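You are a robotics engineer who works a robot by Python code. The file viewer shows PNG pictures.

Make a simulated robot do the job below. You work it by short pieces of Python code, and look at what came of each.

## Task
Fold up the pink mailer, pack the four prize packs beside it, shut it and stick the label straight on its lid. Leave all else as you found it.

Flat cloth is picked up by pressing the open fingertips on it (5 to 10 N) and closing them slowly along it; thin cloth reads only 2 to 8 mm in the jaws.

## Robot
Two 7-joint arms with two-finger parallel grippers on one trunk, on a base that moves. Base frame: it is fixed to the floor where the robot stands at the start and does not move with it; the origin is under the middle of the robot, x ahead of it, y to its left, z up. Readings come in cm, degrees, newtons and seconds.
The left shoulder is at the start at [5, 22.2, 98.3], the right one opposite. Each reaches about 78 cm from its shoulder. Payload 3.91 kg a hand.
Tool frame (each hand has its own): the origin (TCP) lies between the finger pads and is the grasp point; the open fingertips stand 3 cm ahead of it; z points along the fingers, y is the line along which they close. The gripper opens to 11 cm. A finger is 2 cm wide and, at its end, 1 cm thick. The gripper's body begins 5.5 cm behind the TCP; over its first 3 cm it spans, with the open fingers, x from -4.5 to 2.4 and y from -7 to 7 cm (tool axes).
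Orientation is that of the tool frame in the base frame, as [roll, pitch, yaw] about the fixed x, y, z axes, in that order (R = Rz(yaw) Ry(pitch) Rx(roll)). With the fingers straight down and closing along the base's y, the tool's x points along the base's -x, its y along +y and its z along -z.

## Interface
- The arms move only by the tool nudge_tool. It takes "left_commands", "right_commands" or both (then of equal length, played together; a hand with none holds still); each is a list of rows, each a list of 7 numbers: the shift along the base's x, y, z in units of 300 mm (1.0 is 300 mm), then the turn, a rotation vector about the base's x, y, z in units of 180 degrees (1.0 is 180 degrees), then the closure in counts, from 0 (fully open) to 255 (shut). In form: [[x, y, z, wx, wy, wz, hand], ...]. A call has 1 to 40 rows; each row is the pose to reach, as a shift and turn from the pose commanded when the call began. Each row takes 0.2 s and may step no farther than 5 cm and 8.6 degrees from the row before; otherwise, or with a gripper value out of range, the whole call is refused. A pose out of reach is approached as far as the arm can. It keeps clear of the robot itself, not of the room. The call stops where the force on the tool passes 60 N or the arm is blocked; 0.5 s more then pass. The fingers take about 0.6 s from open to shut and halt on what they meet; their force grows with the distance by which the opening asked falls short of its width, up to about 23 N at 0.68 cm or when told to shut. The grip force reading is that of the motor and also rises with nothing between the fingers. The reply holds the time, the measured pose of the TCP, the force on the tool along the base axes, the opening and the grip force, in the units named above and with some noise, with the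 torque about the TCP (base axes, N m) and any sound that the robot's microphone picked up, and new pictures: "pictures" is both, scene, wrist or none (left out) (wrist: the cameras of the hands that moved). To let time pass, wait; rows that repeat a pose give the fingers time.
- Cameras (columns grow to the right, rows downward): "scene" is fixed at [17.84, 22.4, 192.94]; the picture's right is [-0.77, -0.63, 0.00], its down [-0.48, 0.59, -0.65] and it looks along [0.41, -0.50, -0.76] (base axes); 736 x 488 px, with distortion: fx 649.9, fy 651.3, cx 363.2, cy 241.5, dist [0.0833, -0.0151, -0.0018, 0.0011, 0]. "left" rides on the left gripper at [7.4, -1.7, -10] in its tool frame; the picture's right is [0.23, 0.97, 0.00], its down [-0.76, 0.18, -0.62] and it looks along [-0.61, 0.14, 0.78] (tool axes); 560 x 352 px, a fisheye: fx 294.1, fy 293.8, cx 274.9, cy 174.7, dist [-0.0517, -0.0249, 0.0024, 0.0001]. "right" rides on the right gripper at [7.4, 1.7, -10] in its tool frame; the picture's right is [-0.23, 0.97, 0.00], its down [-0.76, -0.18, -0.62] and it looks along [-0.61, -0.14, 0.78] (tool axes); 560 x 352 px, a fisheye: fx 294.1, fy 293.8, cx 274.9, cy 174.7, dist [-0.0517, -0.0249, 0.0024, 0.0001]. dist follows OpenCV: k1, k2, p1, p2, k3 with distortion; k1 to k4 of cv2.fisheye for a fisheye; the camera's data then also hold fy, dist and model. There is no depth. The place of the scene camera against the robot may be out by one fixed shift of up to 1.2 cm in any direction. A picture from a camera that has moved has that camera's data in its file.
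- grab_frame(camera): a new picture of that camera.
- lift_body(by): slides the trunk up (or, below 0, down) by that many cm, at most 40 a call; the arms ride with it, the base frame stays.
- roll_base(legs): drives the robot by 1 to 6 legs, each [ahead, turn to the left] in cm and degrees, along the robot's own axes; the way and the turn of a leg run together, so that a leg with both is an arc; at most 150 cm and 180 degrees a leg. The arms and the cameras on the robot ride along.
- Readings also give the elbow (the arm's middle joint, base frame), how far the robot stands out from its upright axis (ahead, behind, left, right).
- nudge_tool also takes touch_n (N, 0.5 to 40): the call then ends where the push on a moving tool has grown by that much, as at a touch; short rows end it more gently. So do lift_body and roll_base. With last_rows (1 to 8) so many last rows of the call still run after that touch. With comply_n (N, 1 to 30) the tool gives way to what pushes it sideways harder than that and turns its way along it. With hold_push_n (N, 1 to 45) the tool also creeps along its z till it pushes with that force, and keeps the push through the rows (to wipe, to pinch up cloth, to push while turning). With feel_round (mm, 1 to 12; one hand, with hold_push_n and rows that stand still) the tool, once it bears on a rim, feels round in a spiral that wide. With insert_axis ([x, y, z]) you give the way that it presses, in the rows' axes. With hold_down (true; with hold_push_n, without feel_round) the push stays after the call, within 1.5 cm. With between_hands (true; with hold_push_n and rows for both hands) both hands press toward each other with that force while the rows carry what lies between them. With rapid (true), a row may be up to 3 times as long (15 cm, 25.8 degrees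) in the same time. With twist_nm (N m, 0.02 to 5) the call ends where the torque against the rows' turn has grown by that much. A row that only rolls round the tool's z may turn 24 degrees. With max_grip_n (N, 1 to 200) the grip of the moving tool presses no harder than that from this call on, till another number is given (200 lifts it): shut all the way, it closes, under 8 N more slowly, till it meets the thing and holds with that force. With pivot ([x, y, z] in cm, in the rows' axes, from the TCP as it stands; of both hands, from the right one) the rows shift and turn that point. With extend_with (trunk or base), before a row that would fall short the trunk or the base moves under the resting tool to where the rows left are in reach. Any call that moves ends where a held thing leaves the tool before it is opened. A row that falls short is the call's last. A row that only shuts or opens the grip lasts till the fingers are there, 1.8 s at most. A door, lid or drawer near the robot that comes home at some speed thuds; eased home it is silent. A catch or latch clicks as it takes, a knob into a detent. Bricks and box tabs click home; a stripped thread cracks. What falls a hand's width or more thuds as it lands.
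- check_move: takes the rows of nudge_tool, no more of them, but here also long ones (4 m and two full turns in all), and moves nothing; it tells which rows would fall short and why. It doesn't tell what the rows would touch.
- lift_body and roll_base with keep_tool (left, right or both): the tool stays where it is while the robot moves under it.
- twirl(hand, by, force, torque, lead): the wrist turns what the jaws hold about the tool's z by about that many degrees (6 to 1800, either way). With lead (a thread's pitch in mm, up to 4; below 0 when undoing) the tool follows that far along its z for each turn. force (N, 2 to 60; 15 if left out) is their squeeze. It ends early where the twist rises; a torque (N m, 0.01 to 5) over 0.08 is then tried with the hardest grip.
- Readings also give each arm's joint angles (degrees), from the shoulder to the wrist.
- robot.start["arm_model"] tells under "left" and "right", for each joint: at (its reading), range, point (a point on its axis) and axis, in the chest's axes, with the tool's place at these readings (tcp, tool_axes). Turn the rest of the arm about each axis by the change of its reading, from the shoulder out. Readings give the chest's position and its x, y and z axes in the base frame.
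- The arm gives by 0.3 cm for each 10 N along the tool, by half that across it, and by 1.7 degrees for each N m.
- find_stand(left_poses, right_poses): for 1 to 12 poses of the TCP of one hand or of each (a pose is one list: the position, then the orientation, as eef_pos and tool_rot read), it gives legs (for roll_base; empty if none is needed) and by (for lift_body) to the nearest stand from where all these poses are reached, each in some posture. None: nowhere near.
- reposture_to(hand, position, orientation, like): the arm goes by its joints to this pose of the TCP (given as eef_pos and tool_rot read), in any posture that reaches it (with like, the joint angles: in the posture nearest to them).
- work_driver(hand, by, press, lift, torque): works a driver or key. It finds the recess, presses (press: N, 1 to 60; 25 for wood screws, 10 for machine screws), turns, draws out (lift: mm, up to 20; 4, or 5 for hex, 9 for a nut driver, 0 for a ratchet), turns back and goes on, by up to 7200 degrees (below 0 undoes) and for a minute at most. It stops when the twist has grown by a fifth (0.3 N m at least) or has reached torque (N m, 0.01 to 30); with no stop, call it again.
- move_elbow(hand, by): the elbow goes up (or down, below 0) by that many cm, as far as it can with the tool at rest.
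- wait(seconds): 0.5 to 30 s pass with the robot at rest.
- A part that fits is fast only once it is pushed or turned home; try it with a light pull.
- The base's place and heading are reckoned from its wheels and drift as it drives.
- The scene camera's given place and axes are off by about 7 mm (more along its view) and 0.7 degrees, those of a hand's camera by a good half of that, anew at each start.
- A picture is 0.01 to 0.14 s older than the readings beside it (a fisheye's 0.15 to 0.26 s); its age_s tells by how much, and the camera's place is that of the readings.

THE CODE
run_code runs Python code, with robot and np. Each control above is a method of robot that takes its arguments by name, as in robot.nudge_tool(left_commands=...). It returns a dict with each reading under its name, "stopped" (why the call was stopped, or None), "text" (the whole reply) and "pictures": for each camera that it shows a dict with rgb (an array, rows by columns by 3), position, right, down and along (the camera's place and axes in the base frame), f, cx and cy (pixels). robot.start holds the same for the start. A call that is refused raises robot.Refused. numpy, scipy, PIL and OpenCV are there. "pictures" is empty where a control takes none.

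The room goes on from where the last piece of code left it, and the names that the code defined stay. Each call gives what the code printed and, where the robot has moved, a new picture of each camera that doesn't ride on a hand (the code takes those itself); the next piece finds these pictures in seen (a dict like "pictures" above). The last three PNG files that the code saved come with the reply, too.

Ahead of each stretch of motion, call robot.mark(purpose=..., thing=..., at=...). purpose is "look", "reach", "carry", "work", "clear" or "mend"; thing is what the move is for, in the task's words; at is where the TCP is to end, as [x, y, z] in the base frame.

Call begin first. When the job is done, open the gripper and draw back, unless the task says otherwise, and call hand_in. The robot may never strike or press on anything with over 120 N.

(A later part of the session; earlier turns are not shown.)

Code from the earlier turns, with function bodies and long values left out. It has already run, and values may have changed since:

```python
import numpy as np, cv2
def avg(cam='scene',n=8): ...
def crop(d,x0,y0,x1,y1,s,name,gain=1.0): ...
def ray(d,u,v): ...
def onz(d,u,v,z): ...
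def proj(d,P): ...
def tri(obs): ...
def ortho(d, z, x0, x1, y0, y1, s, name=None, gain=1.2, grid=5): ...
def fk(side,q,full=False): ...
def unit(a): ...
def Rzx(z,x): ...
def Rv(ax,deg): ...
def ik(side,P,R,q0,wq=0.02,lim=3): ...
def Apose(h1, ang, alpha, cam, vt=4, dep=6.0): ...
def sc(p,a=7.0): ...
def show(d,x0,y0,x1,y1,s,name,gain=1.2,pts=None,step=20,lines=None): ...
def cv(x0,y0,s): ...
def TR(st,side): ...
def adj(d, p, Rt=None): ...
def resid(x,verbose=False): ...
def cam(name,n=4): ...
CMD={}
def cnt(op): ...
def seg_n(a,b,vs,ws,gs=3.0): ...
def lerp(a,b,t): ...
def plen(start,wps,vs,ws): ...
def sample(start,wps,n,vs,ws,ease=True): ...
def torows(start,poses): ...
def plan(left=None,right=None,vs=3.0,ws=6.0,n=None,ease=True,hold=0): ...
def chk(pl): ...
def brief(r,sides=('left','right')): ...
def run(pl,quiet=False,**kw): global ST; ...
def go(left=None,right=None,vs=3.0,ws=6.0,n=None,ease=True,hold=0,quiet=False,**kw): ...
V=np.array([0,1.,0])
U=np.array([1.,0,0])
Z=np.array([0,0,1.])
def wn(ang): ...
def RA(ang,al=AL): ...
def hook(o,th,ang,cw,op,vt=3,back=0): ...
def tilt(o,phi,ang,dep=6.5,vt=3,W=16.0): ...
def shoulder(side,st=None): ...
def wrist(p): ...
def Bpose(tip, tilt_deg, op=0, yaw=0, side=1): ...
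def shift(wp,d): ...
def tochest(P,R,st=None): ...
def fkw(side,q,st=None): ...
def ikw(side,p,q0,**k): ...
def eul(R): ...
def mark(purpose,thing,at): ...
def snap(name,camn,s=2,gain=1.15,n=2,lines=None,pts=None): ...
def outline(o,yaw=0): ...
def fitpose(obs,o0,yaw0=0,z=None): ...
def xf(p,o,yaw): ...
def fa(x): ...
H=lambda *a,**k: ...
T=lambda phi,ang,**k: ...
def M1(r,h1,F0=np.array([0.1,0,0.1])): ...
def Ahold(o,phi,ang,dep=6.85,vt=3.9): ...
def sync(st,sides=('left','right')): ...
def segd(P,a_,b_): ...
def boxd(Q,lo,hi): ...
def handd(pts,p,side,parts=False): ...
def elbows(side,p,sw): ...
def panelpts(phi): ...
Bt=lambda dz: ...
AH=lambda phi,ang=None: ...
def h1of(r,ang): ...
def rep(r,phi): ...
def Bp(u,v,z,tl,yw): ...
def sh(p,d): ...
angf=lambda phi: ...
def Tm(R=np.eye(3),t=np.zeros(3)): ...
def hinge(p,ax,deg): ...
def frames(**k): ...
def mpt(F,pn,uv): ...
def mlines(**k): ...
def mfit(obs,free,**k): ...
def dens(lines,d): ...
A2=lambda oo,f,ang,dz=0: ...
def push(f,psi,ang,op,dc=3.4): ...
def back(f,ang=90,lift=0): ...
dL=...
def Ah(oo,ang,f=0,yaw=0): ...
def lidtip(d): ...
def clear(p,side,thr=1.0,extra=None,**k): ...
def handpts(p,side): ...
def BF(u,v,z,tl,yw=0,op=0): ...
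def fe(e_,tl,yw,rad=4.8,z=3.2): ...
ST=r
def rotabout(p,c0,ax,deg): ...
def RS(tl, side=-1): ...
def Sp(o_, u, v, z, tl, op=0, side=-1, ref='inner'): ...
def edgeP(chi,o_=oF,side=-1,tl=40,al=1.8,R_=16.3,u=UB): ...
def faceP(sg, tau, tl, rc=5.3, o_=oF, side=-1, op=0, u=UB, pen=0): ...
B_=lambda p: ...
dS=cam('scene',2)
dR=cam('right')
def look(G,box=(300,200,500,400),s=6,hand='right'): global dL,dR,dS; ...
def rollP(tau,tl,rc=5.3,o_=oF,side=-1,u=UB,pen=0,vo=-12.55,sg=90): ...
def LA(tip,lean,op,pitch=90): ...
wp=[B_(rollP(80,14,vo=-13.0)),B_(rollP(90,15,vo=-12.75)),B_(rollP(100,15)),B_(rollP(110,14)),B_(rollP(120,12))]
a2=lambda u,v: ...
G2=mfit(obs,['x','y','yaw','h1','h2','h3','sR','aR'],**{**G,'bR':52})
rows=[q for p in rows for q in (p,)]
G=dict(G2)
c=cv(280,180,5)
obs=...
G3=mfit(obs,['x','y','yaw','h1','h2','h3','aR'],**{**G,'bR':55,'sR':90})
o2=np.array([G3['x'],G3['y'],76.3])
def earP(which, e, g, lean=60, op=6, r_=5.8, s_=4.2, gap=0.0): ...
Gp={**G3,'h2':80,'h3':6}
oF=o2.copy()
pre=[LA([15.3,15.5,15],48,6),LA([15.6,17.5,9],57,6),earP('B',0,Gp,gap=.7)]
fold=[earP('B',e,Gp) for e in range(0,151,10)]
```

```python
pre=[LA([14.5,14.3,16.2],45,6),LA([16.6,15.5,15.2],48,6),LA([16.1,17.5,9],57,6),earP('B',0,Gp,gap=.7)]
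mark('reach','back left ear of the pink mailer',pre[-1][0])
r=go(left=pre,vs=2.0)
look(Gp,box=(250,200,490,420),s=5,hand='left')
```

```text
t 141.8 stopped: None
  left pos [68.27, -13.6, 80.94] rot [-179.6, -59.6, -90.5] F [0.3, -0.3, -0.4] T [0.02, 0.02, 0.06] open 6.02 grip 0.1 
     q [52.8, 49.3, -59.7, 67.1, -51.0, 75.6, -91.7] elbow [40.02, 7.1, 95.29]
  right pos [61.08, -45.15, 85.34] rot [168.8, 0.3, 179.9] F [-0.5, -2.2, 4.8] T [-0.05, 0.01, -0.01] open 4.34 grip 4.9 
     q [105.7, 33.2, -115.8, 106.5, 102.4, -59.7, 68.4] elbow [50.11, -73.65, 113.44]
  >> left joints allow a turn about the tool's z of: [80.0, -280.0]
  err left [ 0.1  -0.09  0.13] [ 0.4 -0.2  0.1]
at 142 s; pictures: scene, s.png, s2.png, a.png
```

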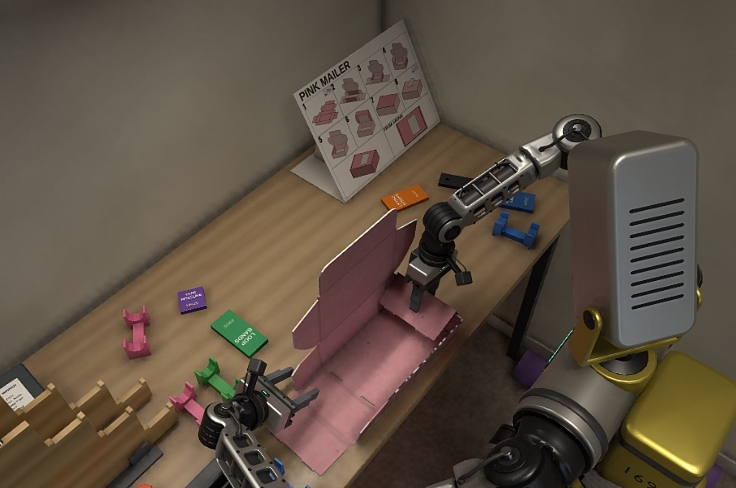

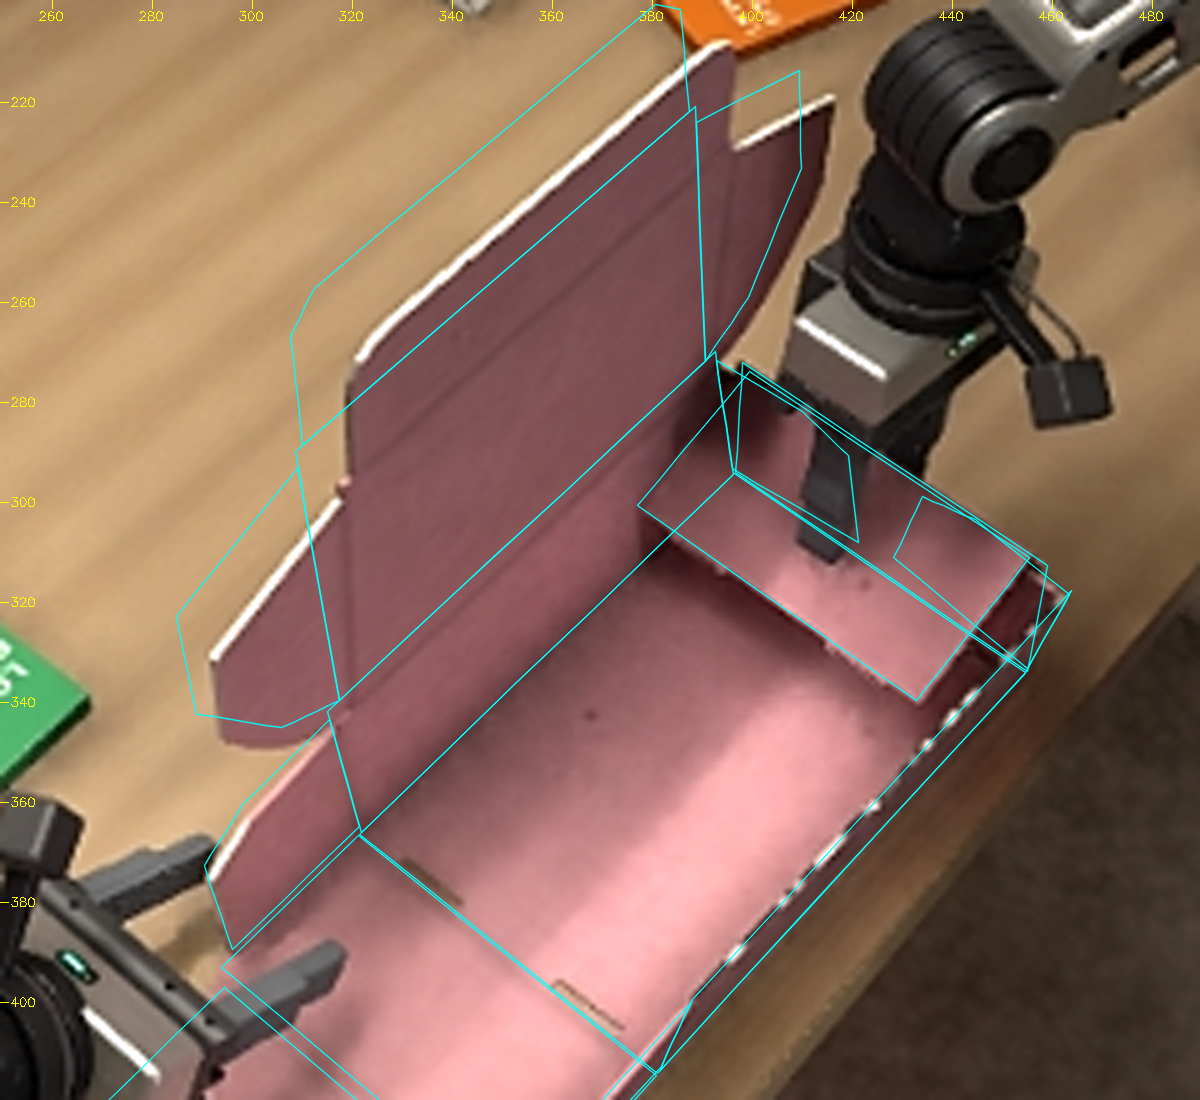

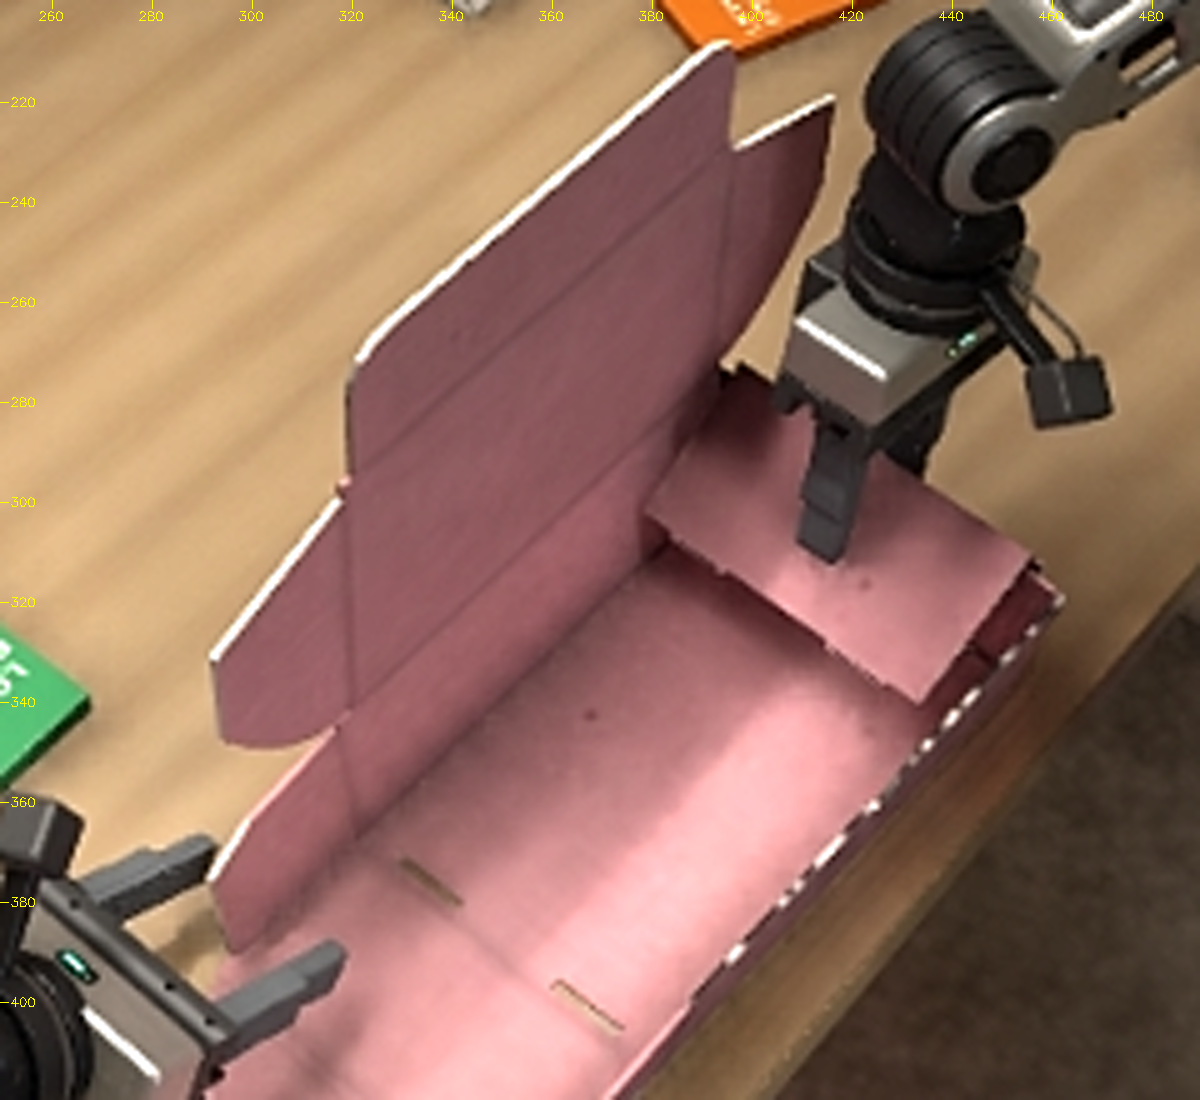

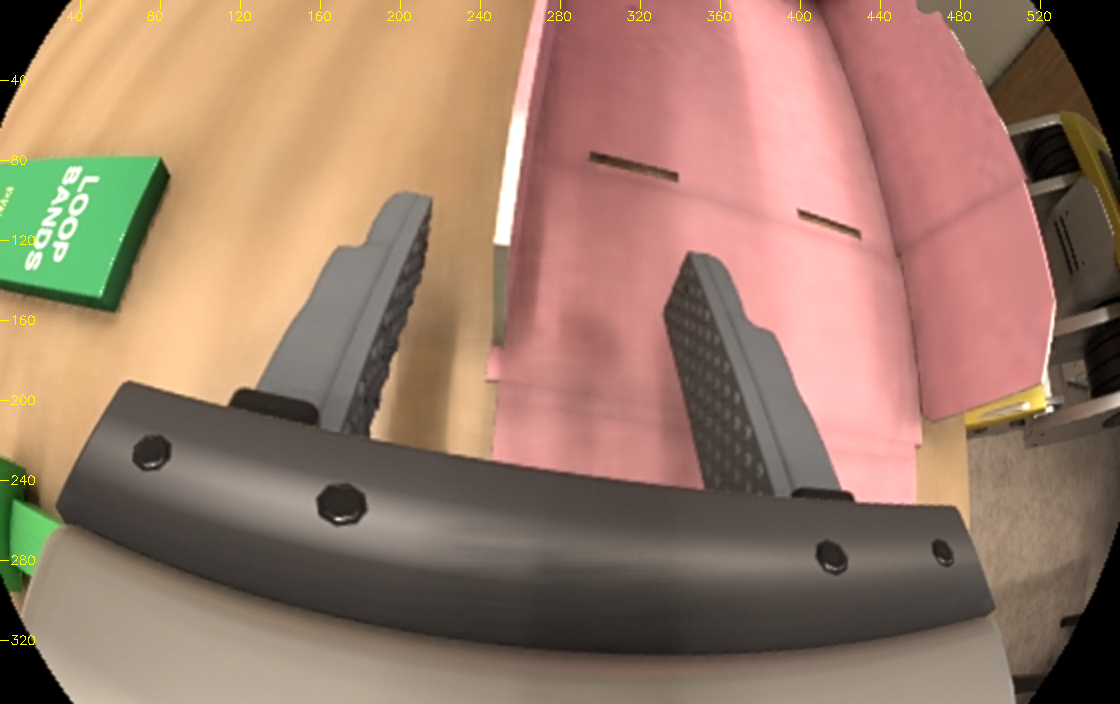

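```python
c=cv(250,200,5)
obs=[(dS,'inR',(15.4,-28.35),c(645,510)),(dS,'inR',(0.7,-28.35),c(918,703)),(dS,'inR',(0.7,-20.7),c(1030,557)),(dS,'dR',(38.4,-11.4),c(736,150)),(dS,'dR',(36.3,-18),c(832,98)),(dS,'front',(-7.6,-12.1),c(1062,598)),
     (dS,'base',(12.25,11.7),c(431,882)),(dS,'base',(3.9,11.7),c(588,1007)),(dS,'eBL',(22,19.45,-.14),c(213,878)),(dS,'back',(23.9,12.1,-.14),c(340,717)),(dS,'dL',(38.4,11.4),c(339,501)),
     (dL,'base',(12.25,11.7),a2(633,166)),(dL,'base',(3.9,11.7),a2(829,224)),(dL,'eBL',(22,19.45,-.14),a2(502,245)),(dL,'eBL',(16.5,19.45,-.14),a2(500,346)),(dL,'eFL',(-5.85,19.45),a2(1042,384)),(dL,'eFL',(-.4,19.45),a2(926,418))]
G3=mfit(obs,['x','y','yaw','h1','h2','h3','aR','eBL','eFL'],**{**G3,'bR':57})
```

```text
{'x': 53.2, 'y': -34.0, 'yaw': -0.2, 'h1': 79.4, 'h2': 84.7, 'h3': 7.7, 'aR': 47.1, 'eBL': 4.2, 'eFL': 4.0} res [-2.9, -0.1, -1.6, 0.6, -1.3, 1.4, -0.5, 0.9, -0.1, -0.1, 0.7, -0.1, -0.2, 1.4, -0.6, 1.3, -0.1, 1.6, -2.2, 1.8, -0.9, 1.2, 0.1, -0.7, 1.7, 0.2, 0.7, -3.6, -0.9, 1.6, 0.8, -2.5, 0.1, 2.2]
at 142 s; pictures: none, as the robot has not moved
```

```python
o2=np.array([53.25,-34.2,76.3]);oF=o2.copy()
G=dict(G3);G.update(x=53.25,y=-34.2,yaw=0)
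DEP=5.1;VT=8.0
pg=Ah(oF,79.5)
print((pg[0]-oF).round(2),eul(pg[1]))
w,n=wn(79.5)
path=[LA([14.6,21,6],57,6),LA([9,19,10],48,5.5),(pg[0]+w*6.8+V*3.2,pg[1],4.5),(pg[0]+w*3+V*1.2,pg[1],4),(pg[0],pg[1],3)]
for p in sample(CMD['left'],path,16,3,6,False): print((p[0]-oF).round(1),clear(p,'left',1.0,**G))
chk({'left':path+[Ah(oF,91)]});
print(Ahold(oF,0,79.5,dep=DEP,vt=VT)[0]-oF)
```

```text
[-0.96  8.    4.99] [-168.12370130890872, -27.68678740130337, -95.5808730954765]
[14.8 22.1  6.1] []
[14.6 23.5  7.7] []
[12.9 22.8  8.9] []
[11.3 22.2 10.2] []
[ 9.7 21.5 11.4] []
[ 8.1 20.5 12. ] []
[ 6.5 19.  11.9] []
[ 5.  17.6 11.9] []
[ 3.4 16.2 11.8] []
[ 1.8 14.7 11.8] []
[ 0.2 13.3 11.7] []
[-1.4 11.9 11.7] []
[-2.  10.7 10.7] []
[-1.7  9.7  8.9] []
[-1.3  8.8  6.9] []
[-1.  8.  5.] ['body-eFL:0.6']
every row is in reach
[-0.95722432  8.          4.99090941]
at 142 s; pictures: scene
```

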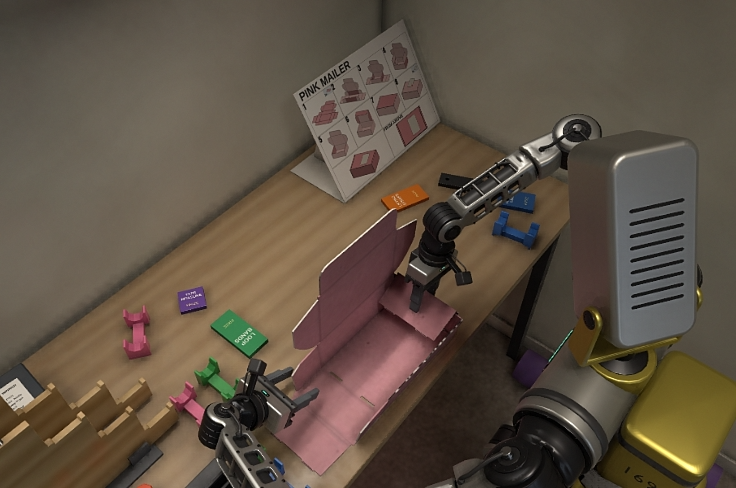

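```python
mark('reach','front wall of the pink mailer',pg[0])
r=go(left=[sh(p,[0,.2,-.1]) for p in path],vs=2.6)
d=snap('a.png','left',lines=mlines(**G))
```

```text
t 145.6 stopped: None
  left pos [52.61, -26.0, 81.33] rot [-168.1, -27.4, -95.5] F [-0.7, -1.2, -0.8] T [-0.01, -0.03, -0.01] open 3.02 grip 0.1 
     q [55.6, 57.1, -74.5, 131.3, -112.4, 61.7, -22.6] elbow [38.28, 9.05, 97.79]
  right pos [61.06, -45.15, 85.29] rot [168.8, 0.2, -180.0] F [0.2, -1.0, 1.8] T [-0.04, -0.01, 0.01] open 4.23 grip 3.3 
     q [105.5, 33.2, -116.0, 106.5, 102.3, -59.4, 68.3] elbow [50.06, -73.6, 113.49]
  >> left joints allow a turn about the tool's z of: [150.0, -200.0]
  err left [0.32 0.   0.14] [ 0.3 -0.   0.1]
at 146 s; pictures: scene, a.png
```

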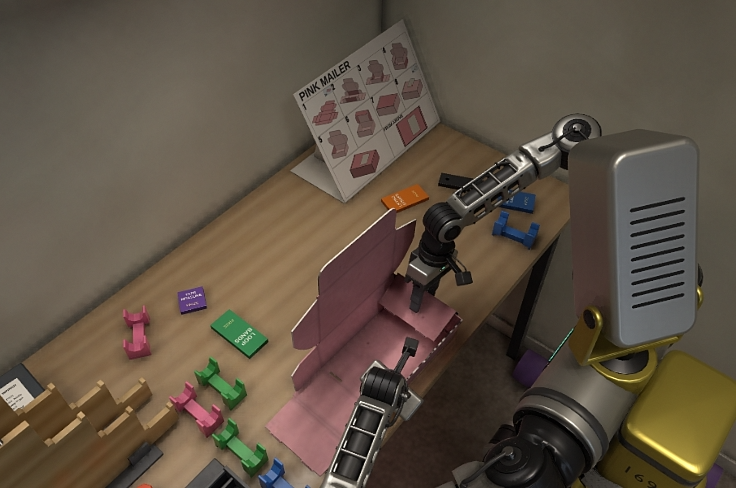

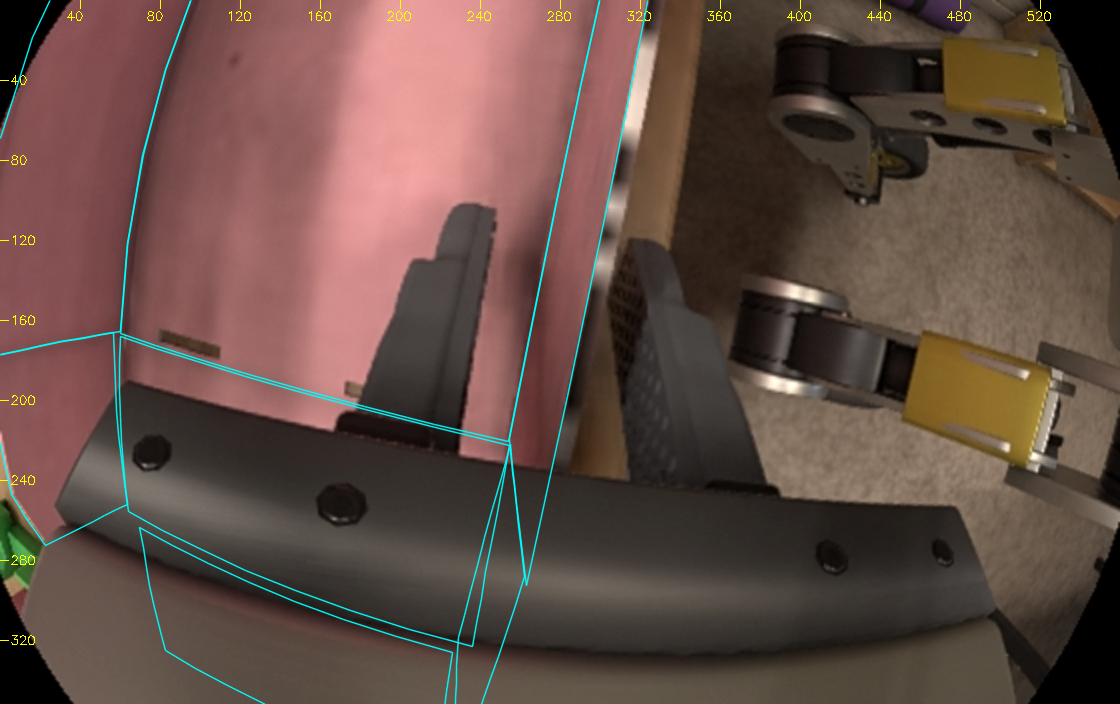

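```python
OA=np.array([-.25,.2,-.1])
mark('work','front wall of the pink mailer',Ah(oF,90)[0])
p=sh(Ah(oF,79.5),OA)
rows=[(p[0],p[1],1.2),p]+[sh(Ah(oF,a),OA) for a in(81,83.5,86,88.5,90)]
r=run({'left':rows})
G.update(h1=90,aR=57,bR=57)
look(G,box=(250,200,490,420),s=5)
```

```text
t 146.8 stopped: stopped in row 4 (right hand): the held thing left the tool; the commanded pose is now the measured one
  left pos [52.3, -26.02, 81.27] rot [-168.1, -27.4, -95.3] F [0.2, -0.2, 0.4] T [-0.09, 0.07, -0.02] open 0.31 grip 22.5 
     q [55.4, 57.5, -74.4, 131.9, -112.6, 61.8, -22.1] elbow [37.69, 9.1, 97.86]
  right pos [61.12, -45.22, 85.19] rot [168.9, 0.1, -179.9] F [-1.5, 1.7, 1.3] T [0.07, 0.02, 0.03] open 4.23 grip 1.0 
     q [105.4, 33.2, -115.9, 106.4, 102.4, -59.5, 68.1] elbow [50.13, -73.65, 113.49]
  >> left joints allow a turn about the tool's z of: [150.0, -200.0]
  >> stopped in row 4 (right hand): the held thing left the tool; the commanded pose is now the measured one
  err left [0. 0. 0.] [0. 0. 0.]
at 147 s; pictures: scene, s.png, s2.png, a.png
```

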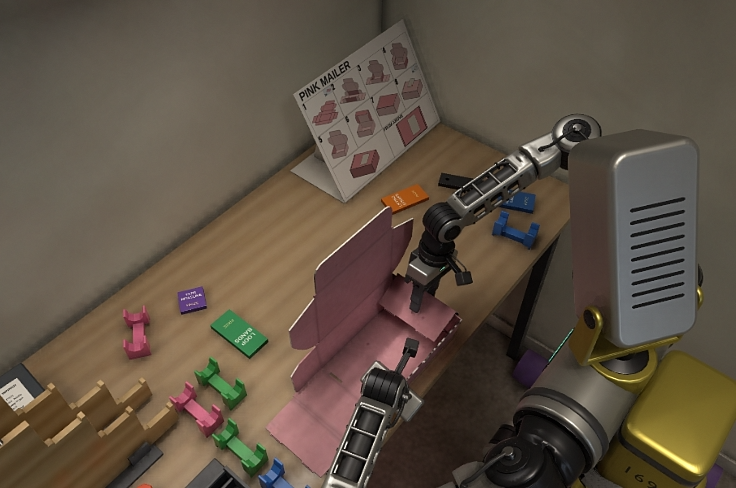

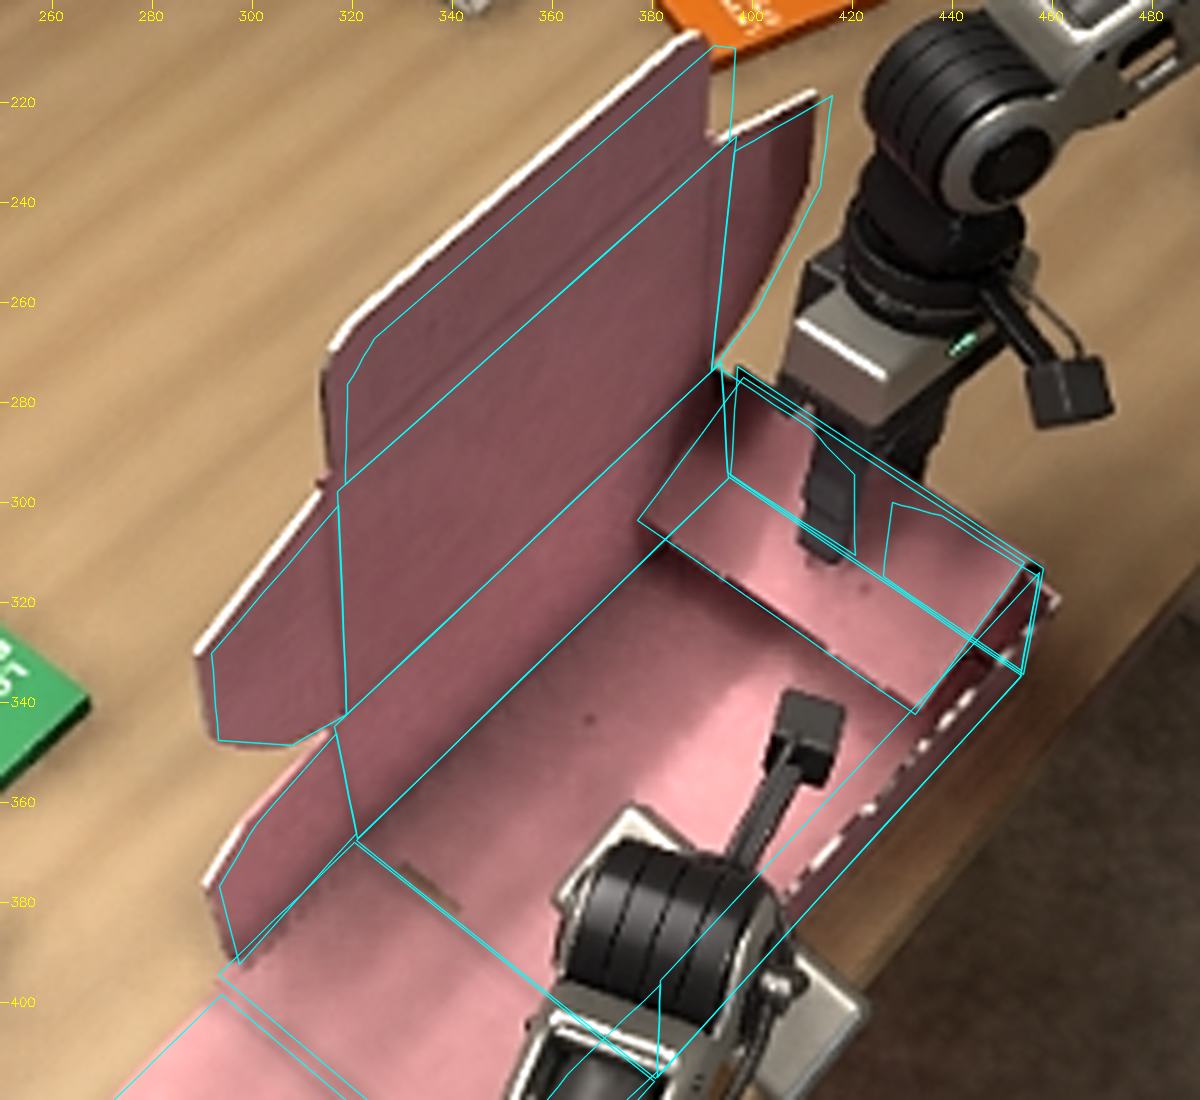

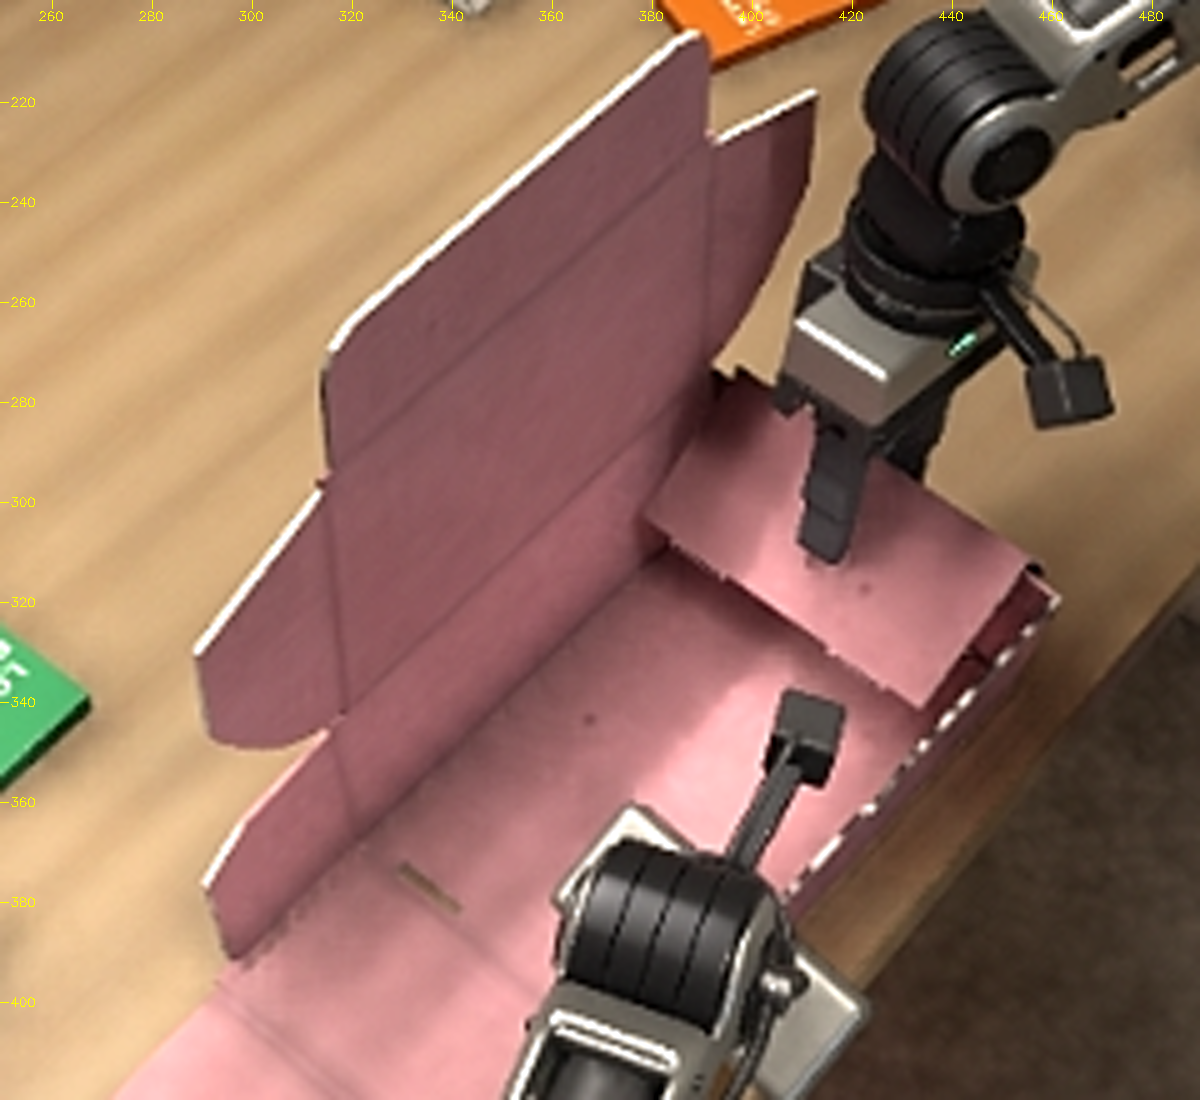

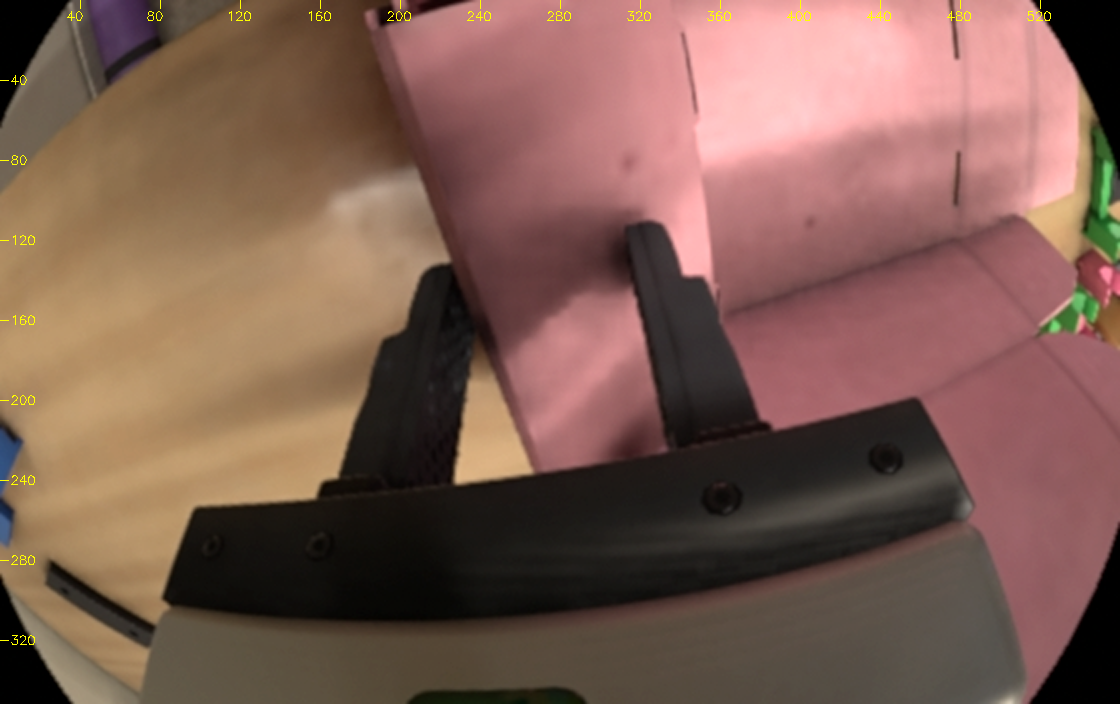

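```python
sync(ST)
o2=np.array([53.2,-34.15,76.3])
Lr=[sh(Ah(oF,a),OA) for a in(82,85,88,90)]
Rr=[B_(rollP(t,tl,rc=3.95,o_=o2,u=7.85)) for t,tl in[(122,10.5),(130,9),(138,7.5),(146,6),(154,4.5),(161,3),(167,2)]]
ops=[CMD['right'][2]]+[p[2] for p in Rr]
Rr=[(p[0],p[1],o) for p,o in zip(Rr+[Rr[-1]],ops)]
Rr=[CMD['right']]*3+Rr
Lr+=[Lr[-1]]*(len(Rr)-len(Lr))
print([(p[0].round(2).tolist(),round(p[2],2)) for p in Rr])
mark('work','right inner wall of the pink mailer',Rr[-1][0])
r=run({'left':Lr,'right':Rr},touch_n=20)
G.update(h1=90,aR=83,bR=83,h2=83,h3=6.5,x=53.2,y=-34.15)
look(G,box=(250,200,490,420),s=5)
```

```text
[([61.15, -45.25, 85.15], np.float64(3.27)), ([61.15, -45.25, 85.15], np.float64(3.27)), ([61.15, -45.25, 85.15], np.float64(3.27)), ([61.1, -45.04, 85.07], np.float64(3.27)), ([61.1, -45.11, 84.67], np.float64(4.17)), ([61.1, -45.21, 84.31], np.float64(3.86)), ([61.1, -45.34, 84.0], np.float64(3.49)), ([61.1, -45.49, 83.73], np.float64(3.07)), ([61.1, -45.63, 83.55], np.float64(2.6)), ([61.1, -45.77, 83.42], np.float64(2.16)), ([61.1, -45.77, 83.42], np.float64(1.77))]
t 149.7 stopped: None
  left pos [53.01, -25.93, 81.45] rot [-179.5, -27.9, -90.2] F [0.4, -1.4, -1.5] T [0.21, -0.2, 0.13] open 0.31 grip 23.4 
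     q [58.1, 54.2, -73.2, 124.3, -98.7, 66.8, -26.4] elbow [39.1, 8.31, 97.93]
  right pos [60.93, -45.57, 83.79] rot [177.8, 0.2, 179.9] F [0.8, 2.5, 6.7] T [0.02, -0.05, -0.02] open 2.15 grip 12.4 
     q [105.9, 27.4, -118.5, 104.4, 99.9, -64.4, 72.5] elbow [50.98, -70.94, 113.99]
  >> left joints allow a turn about the tool's z of: [140.0, -200.0]
  >> right joints allow a turn about the tool's z of: [100.0, -240.0]
  err left [0.04 0.07 0.15] [ 0.3 -0.4  0. ]
  err right [-0.17  0.2   0.37] [ 0.2 -0.2 -0.1]
at 150 s; pictures: scene, s.png, s2.png, a.png
```

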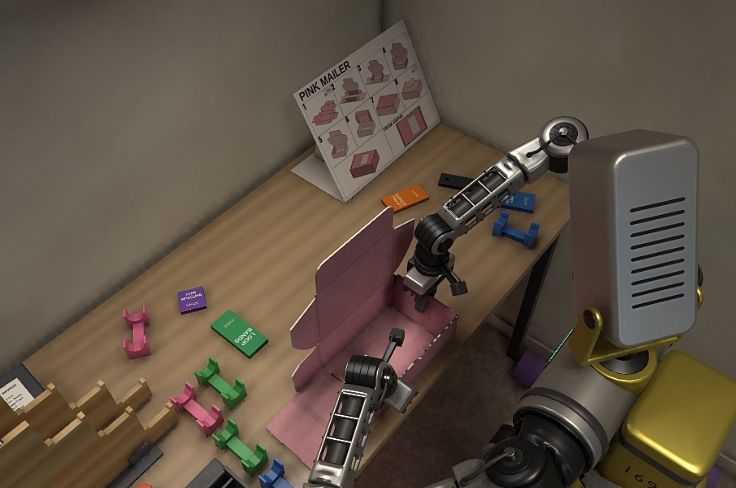

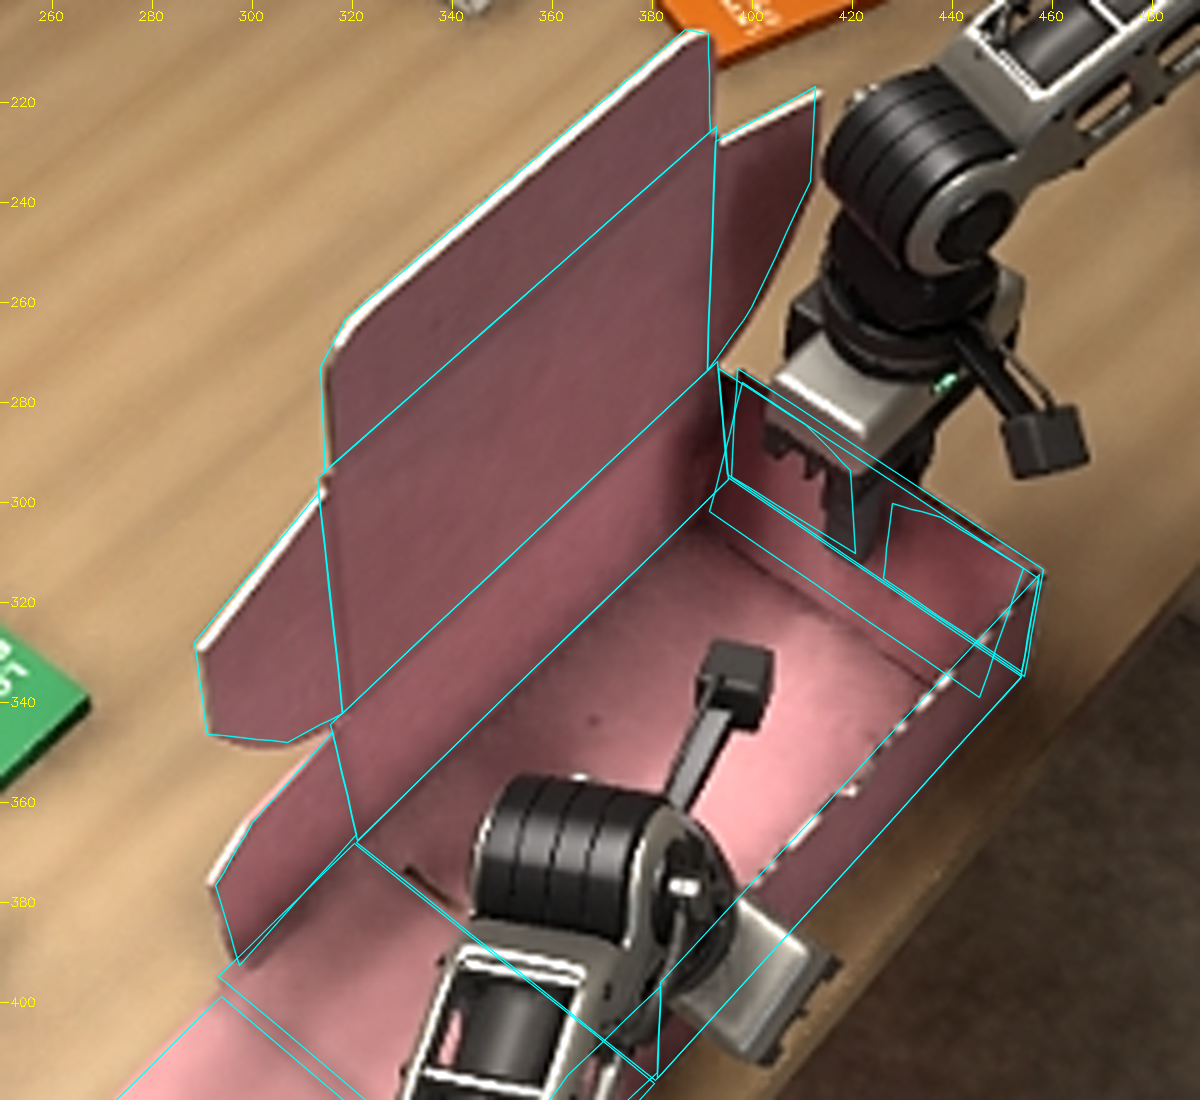

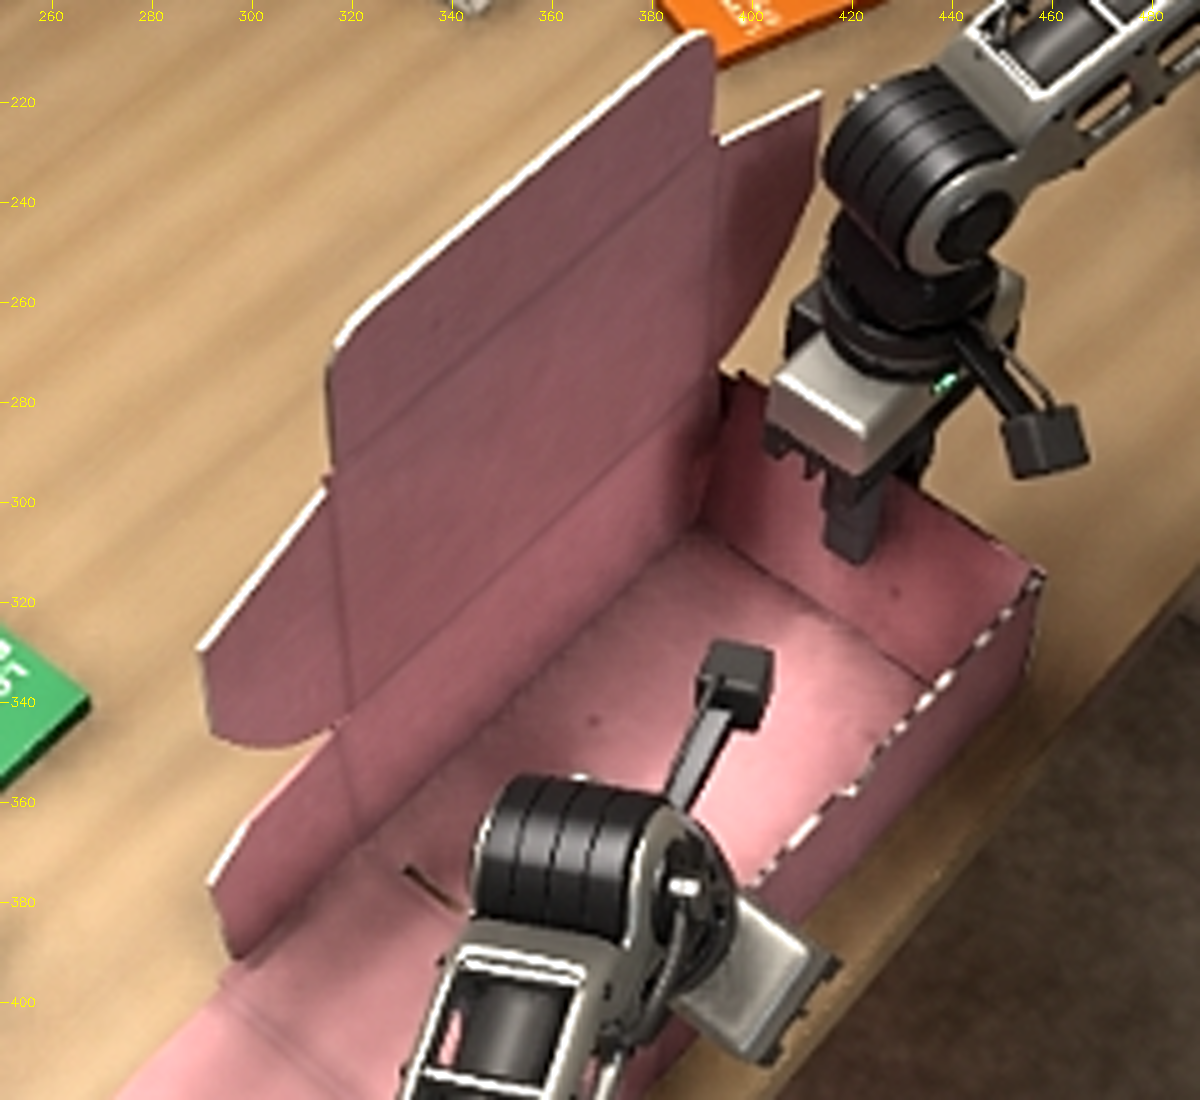

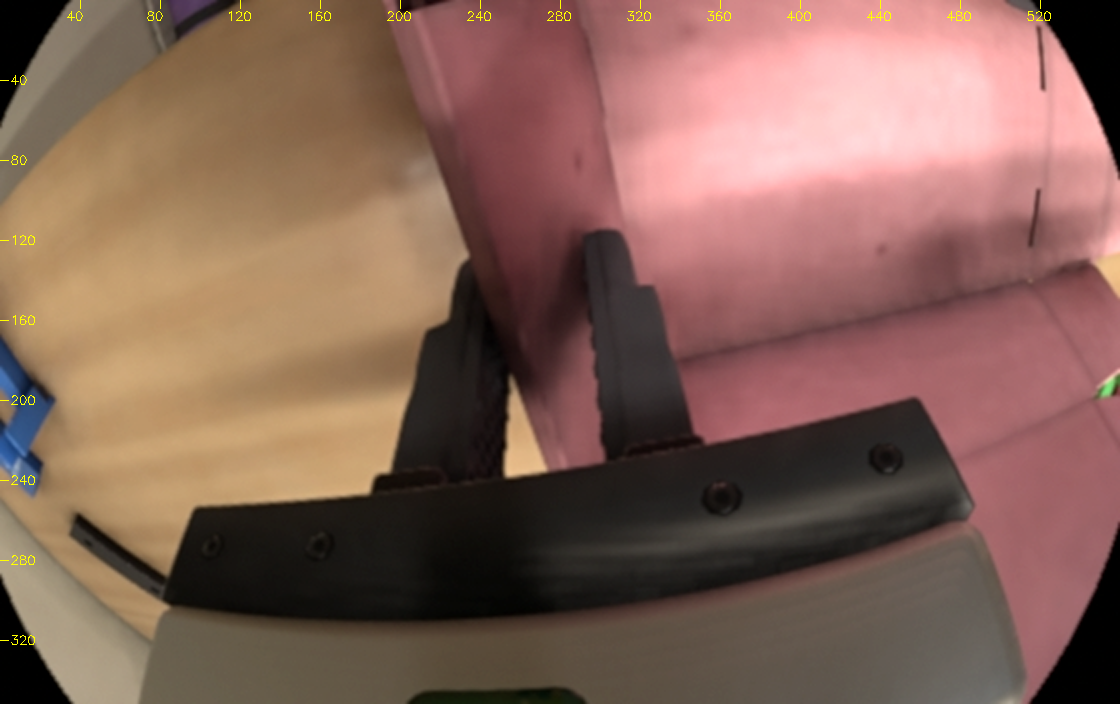

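```python
p=CMD['right'];R0=RS(0,-1)
tgt=(np.array([61.05,-46.25,83.6]),R0,0)
rows=[(lerp(p,tgt,f)[0],lerp(p,tgt,f)[1],o) for f,o in[(.3,1.77),(.6,1.3),(.85,.85),(1,.4),(1,0),(1,0),(1,0)]]
mark('work','right inner wall of the pink mailer',tgt[0])
r=run({'right':rows})
G.update(aR=90,bR=90)
look(G,box=(330,240,480,370),s=8)
```

```text
t 152.0 stopped: None
  left pos [53.01, -26.0, 81.61] rot [-179.8, -28.2, -90.4] F [1.3, -3.3, 1.5] T [0.12, -0.09, 0.0] open 0.31 grip 23.1 
     q [58.1, 54.1, -73.1, 124.3, -98.3, 66.7, -26.8] elbow [39.33, 8.27, 97.81]
  right pos [60.81, -46.16, 83.66] rot [179.6, -0.2, 179.8] F [-1.4, 3.1, 1.3] T [-0.03, -0.01, -0.07] open 0.86 grip 23.0 
     q [106.0, 27.3, -119.0, 104.5, 99.6, -65.7, 72.9] elbow [51.15, -71.04, 113.91]
  >> right joints allow a turn about the tool's z of: [100.0, -240.0]
  err right [-0.24  0.09  0.06] [ 0.4  0.2 -0.2]
at 152 s; pictures: scene, s.png, s2.png, a.png
```

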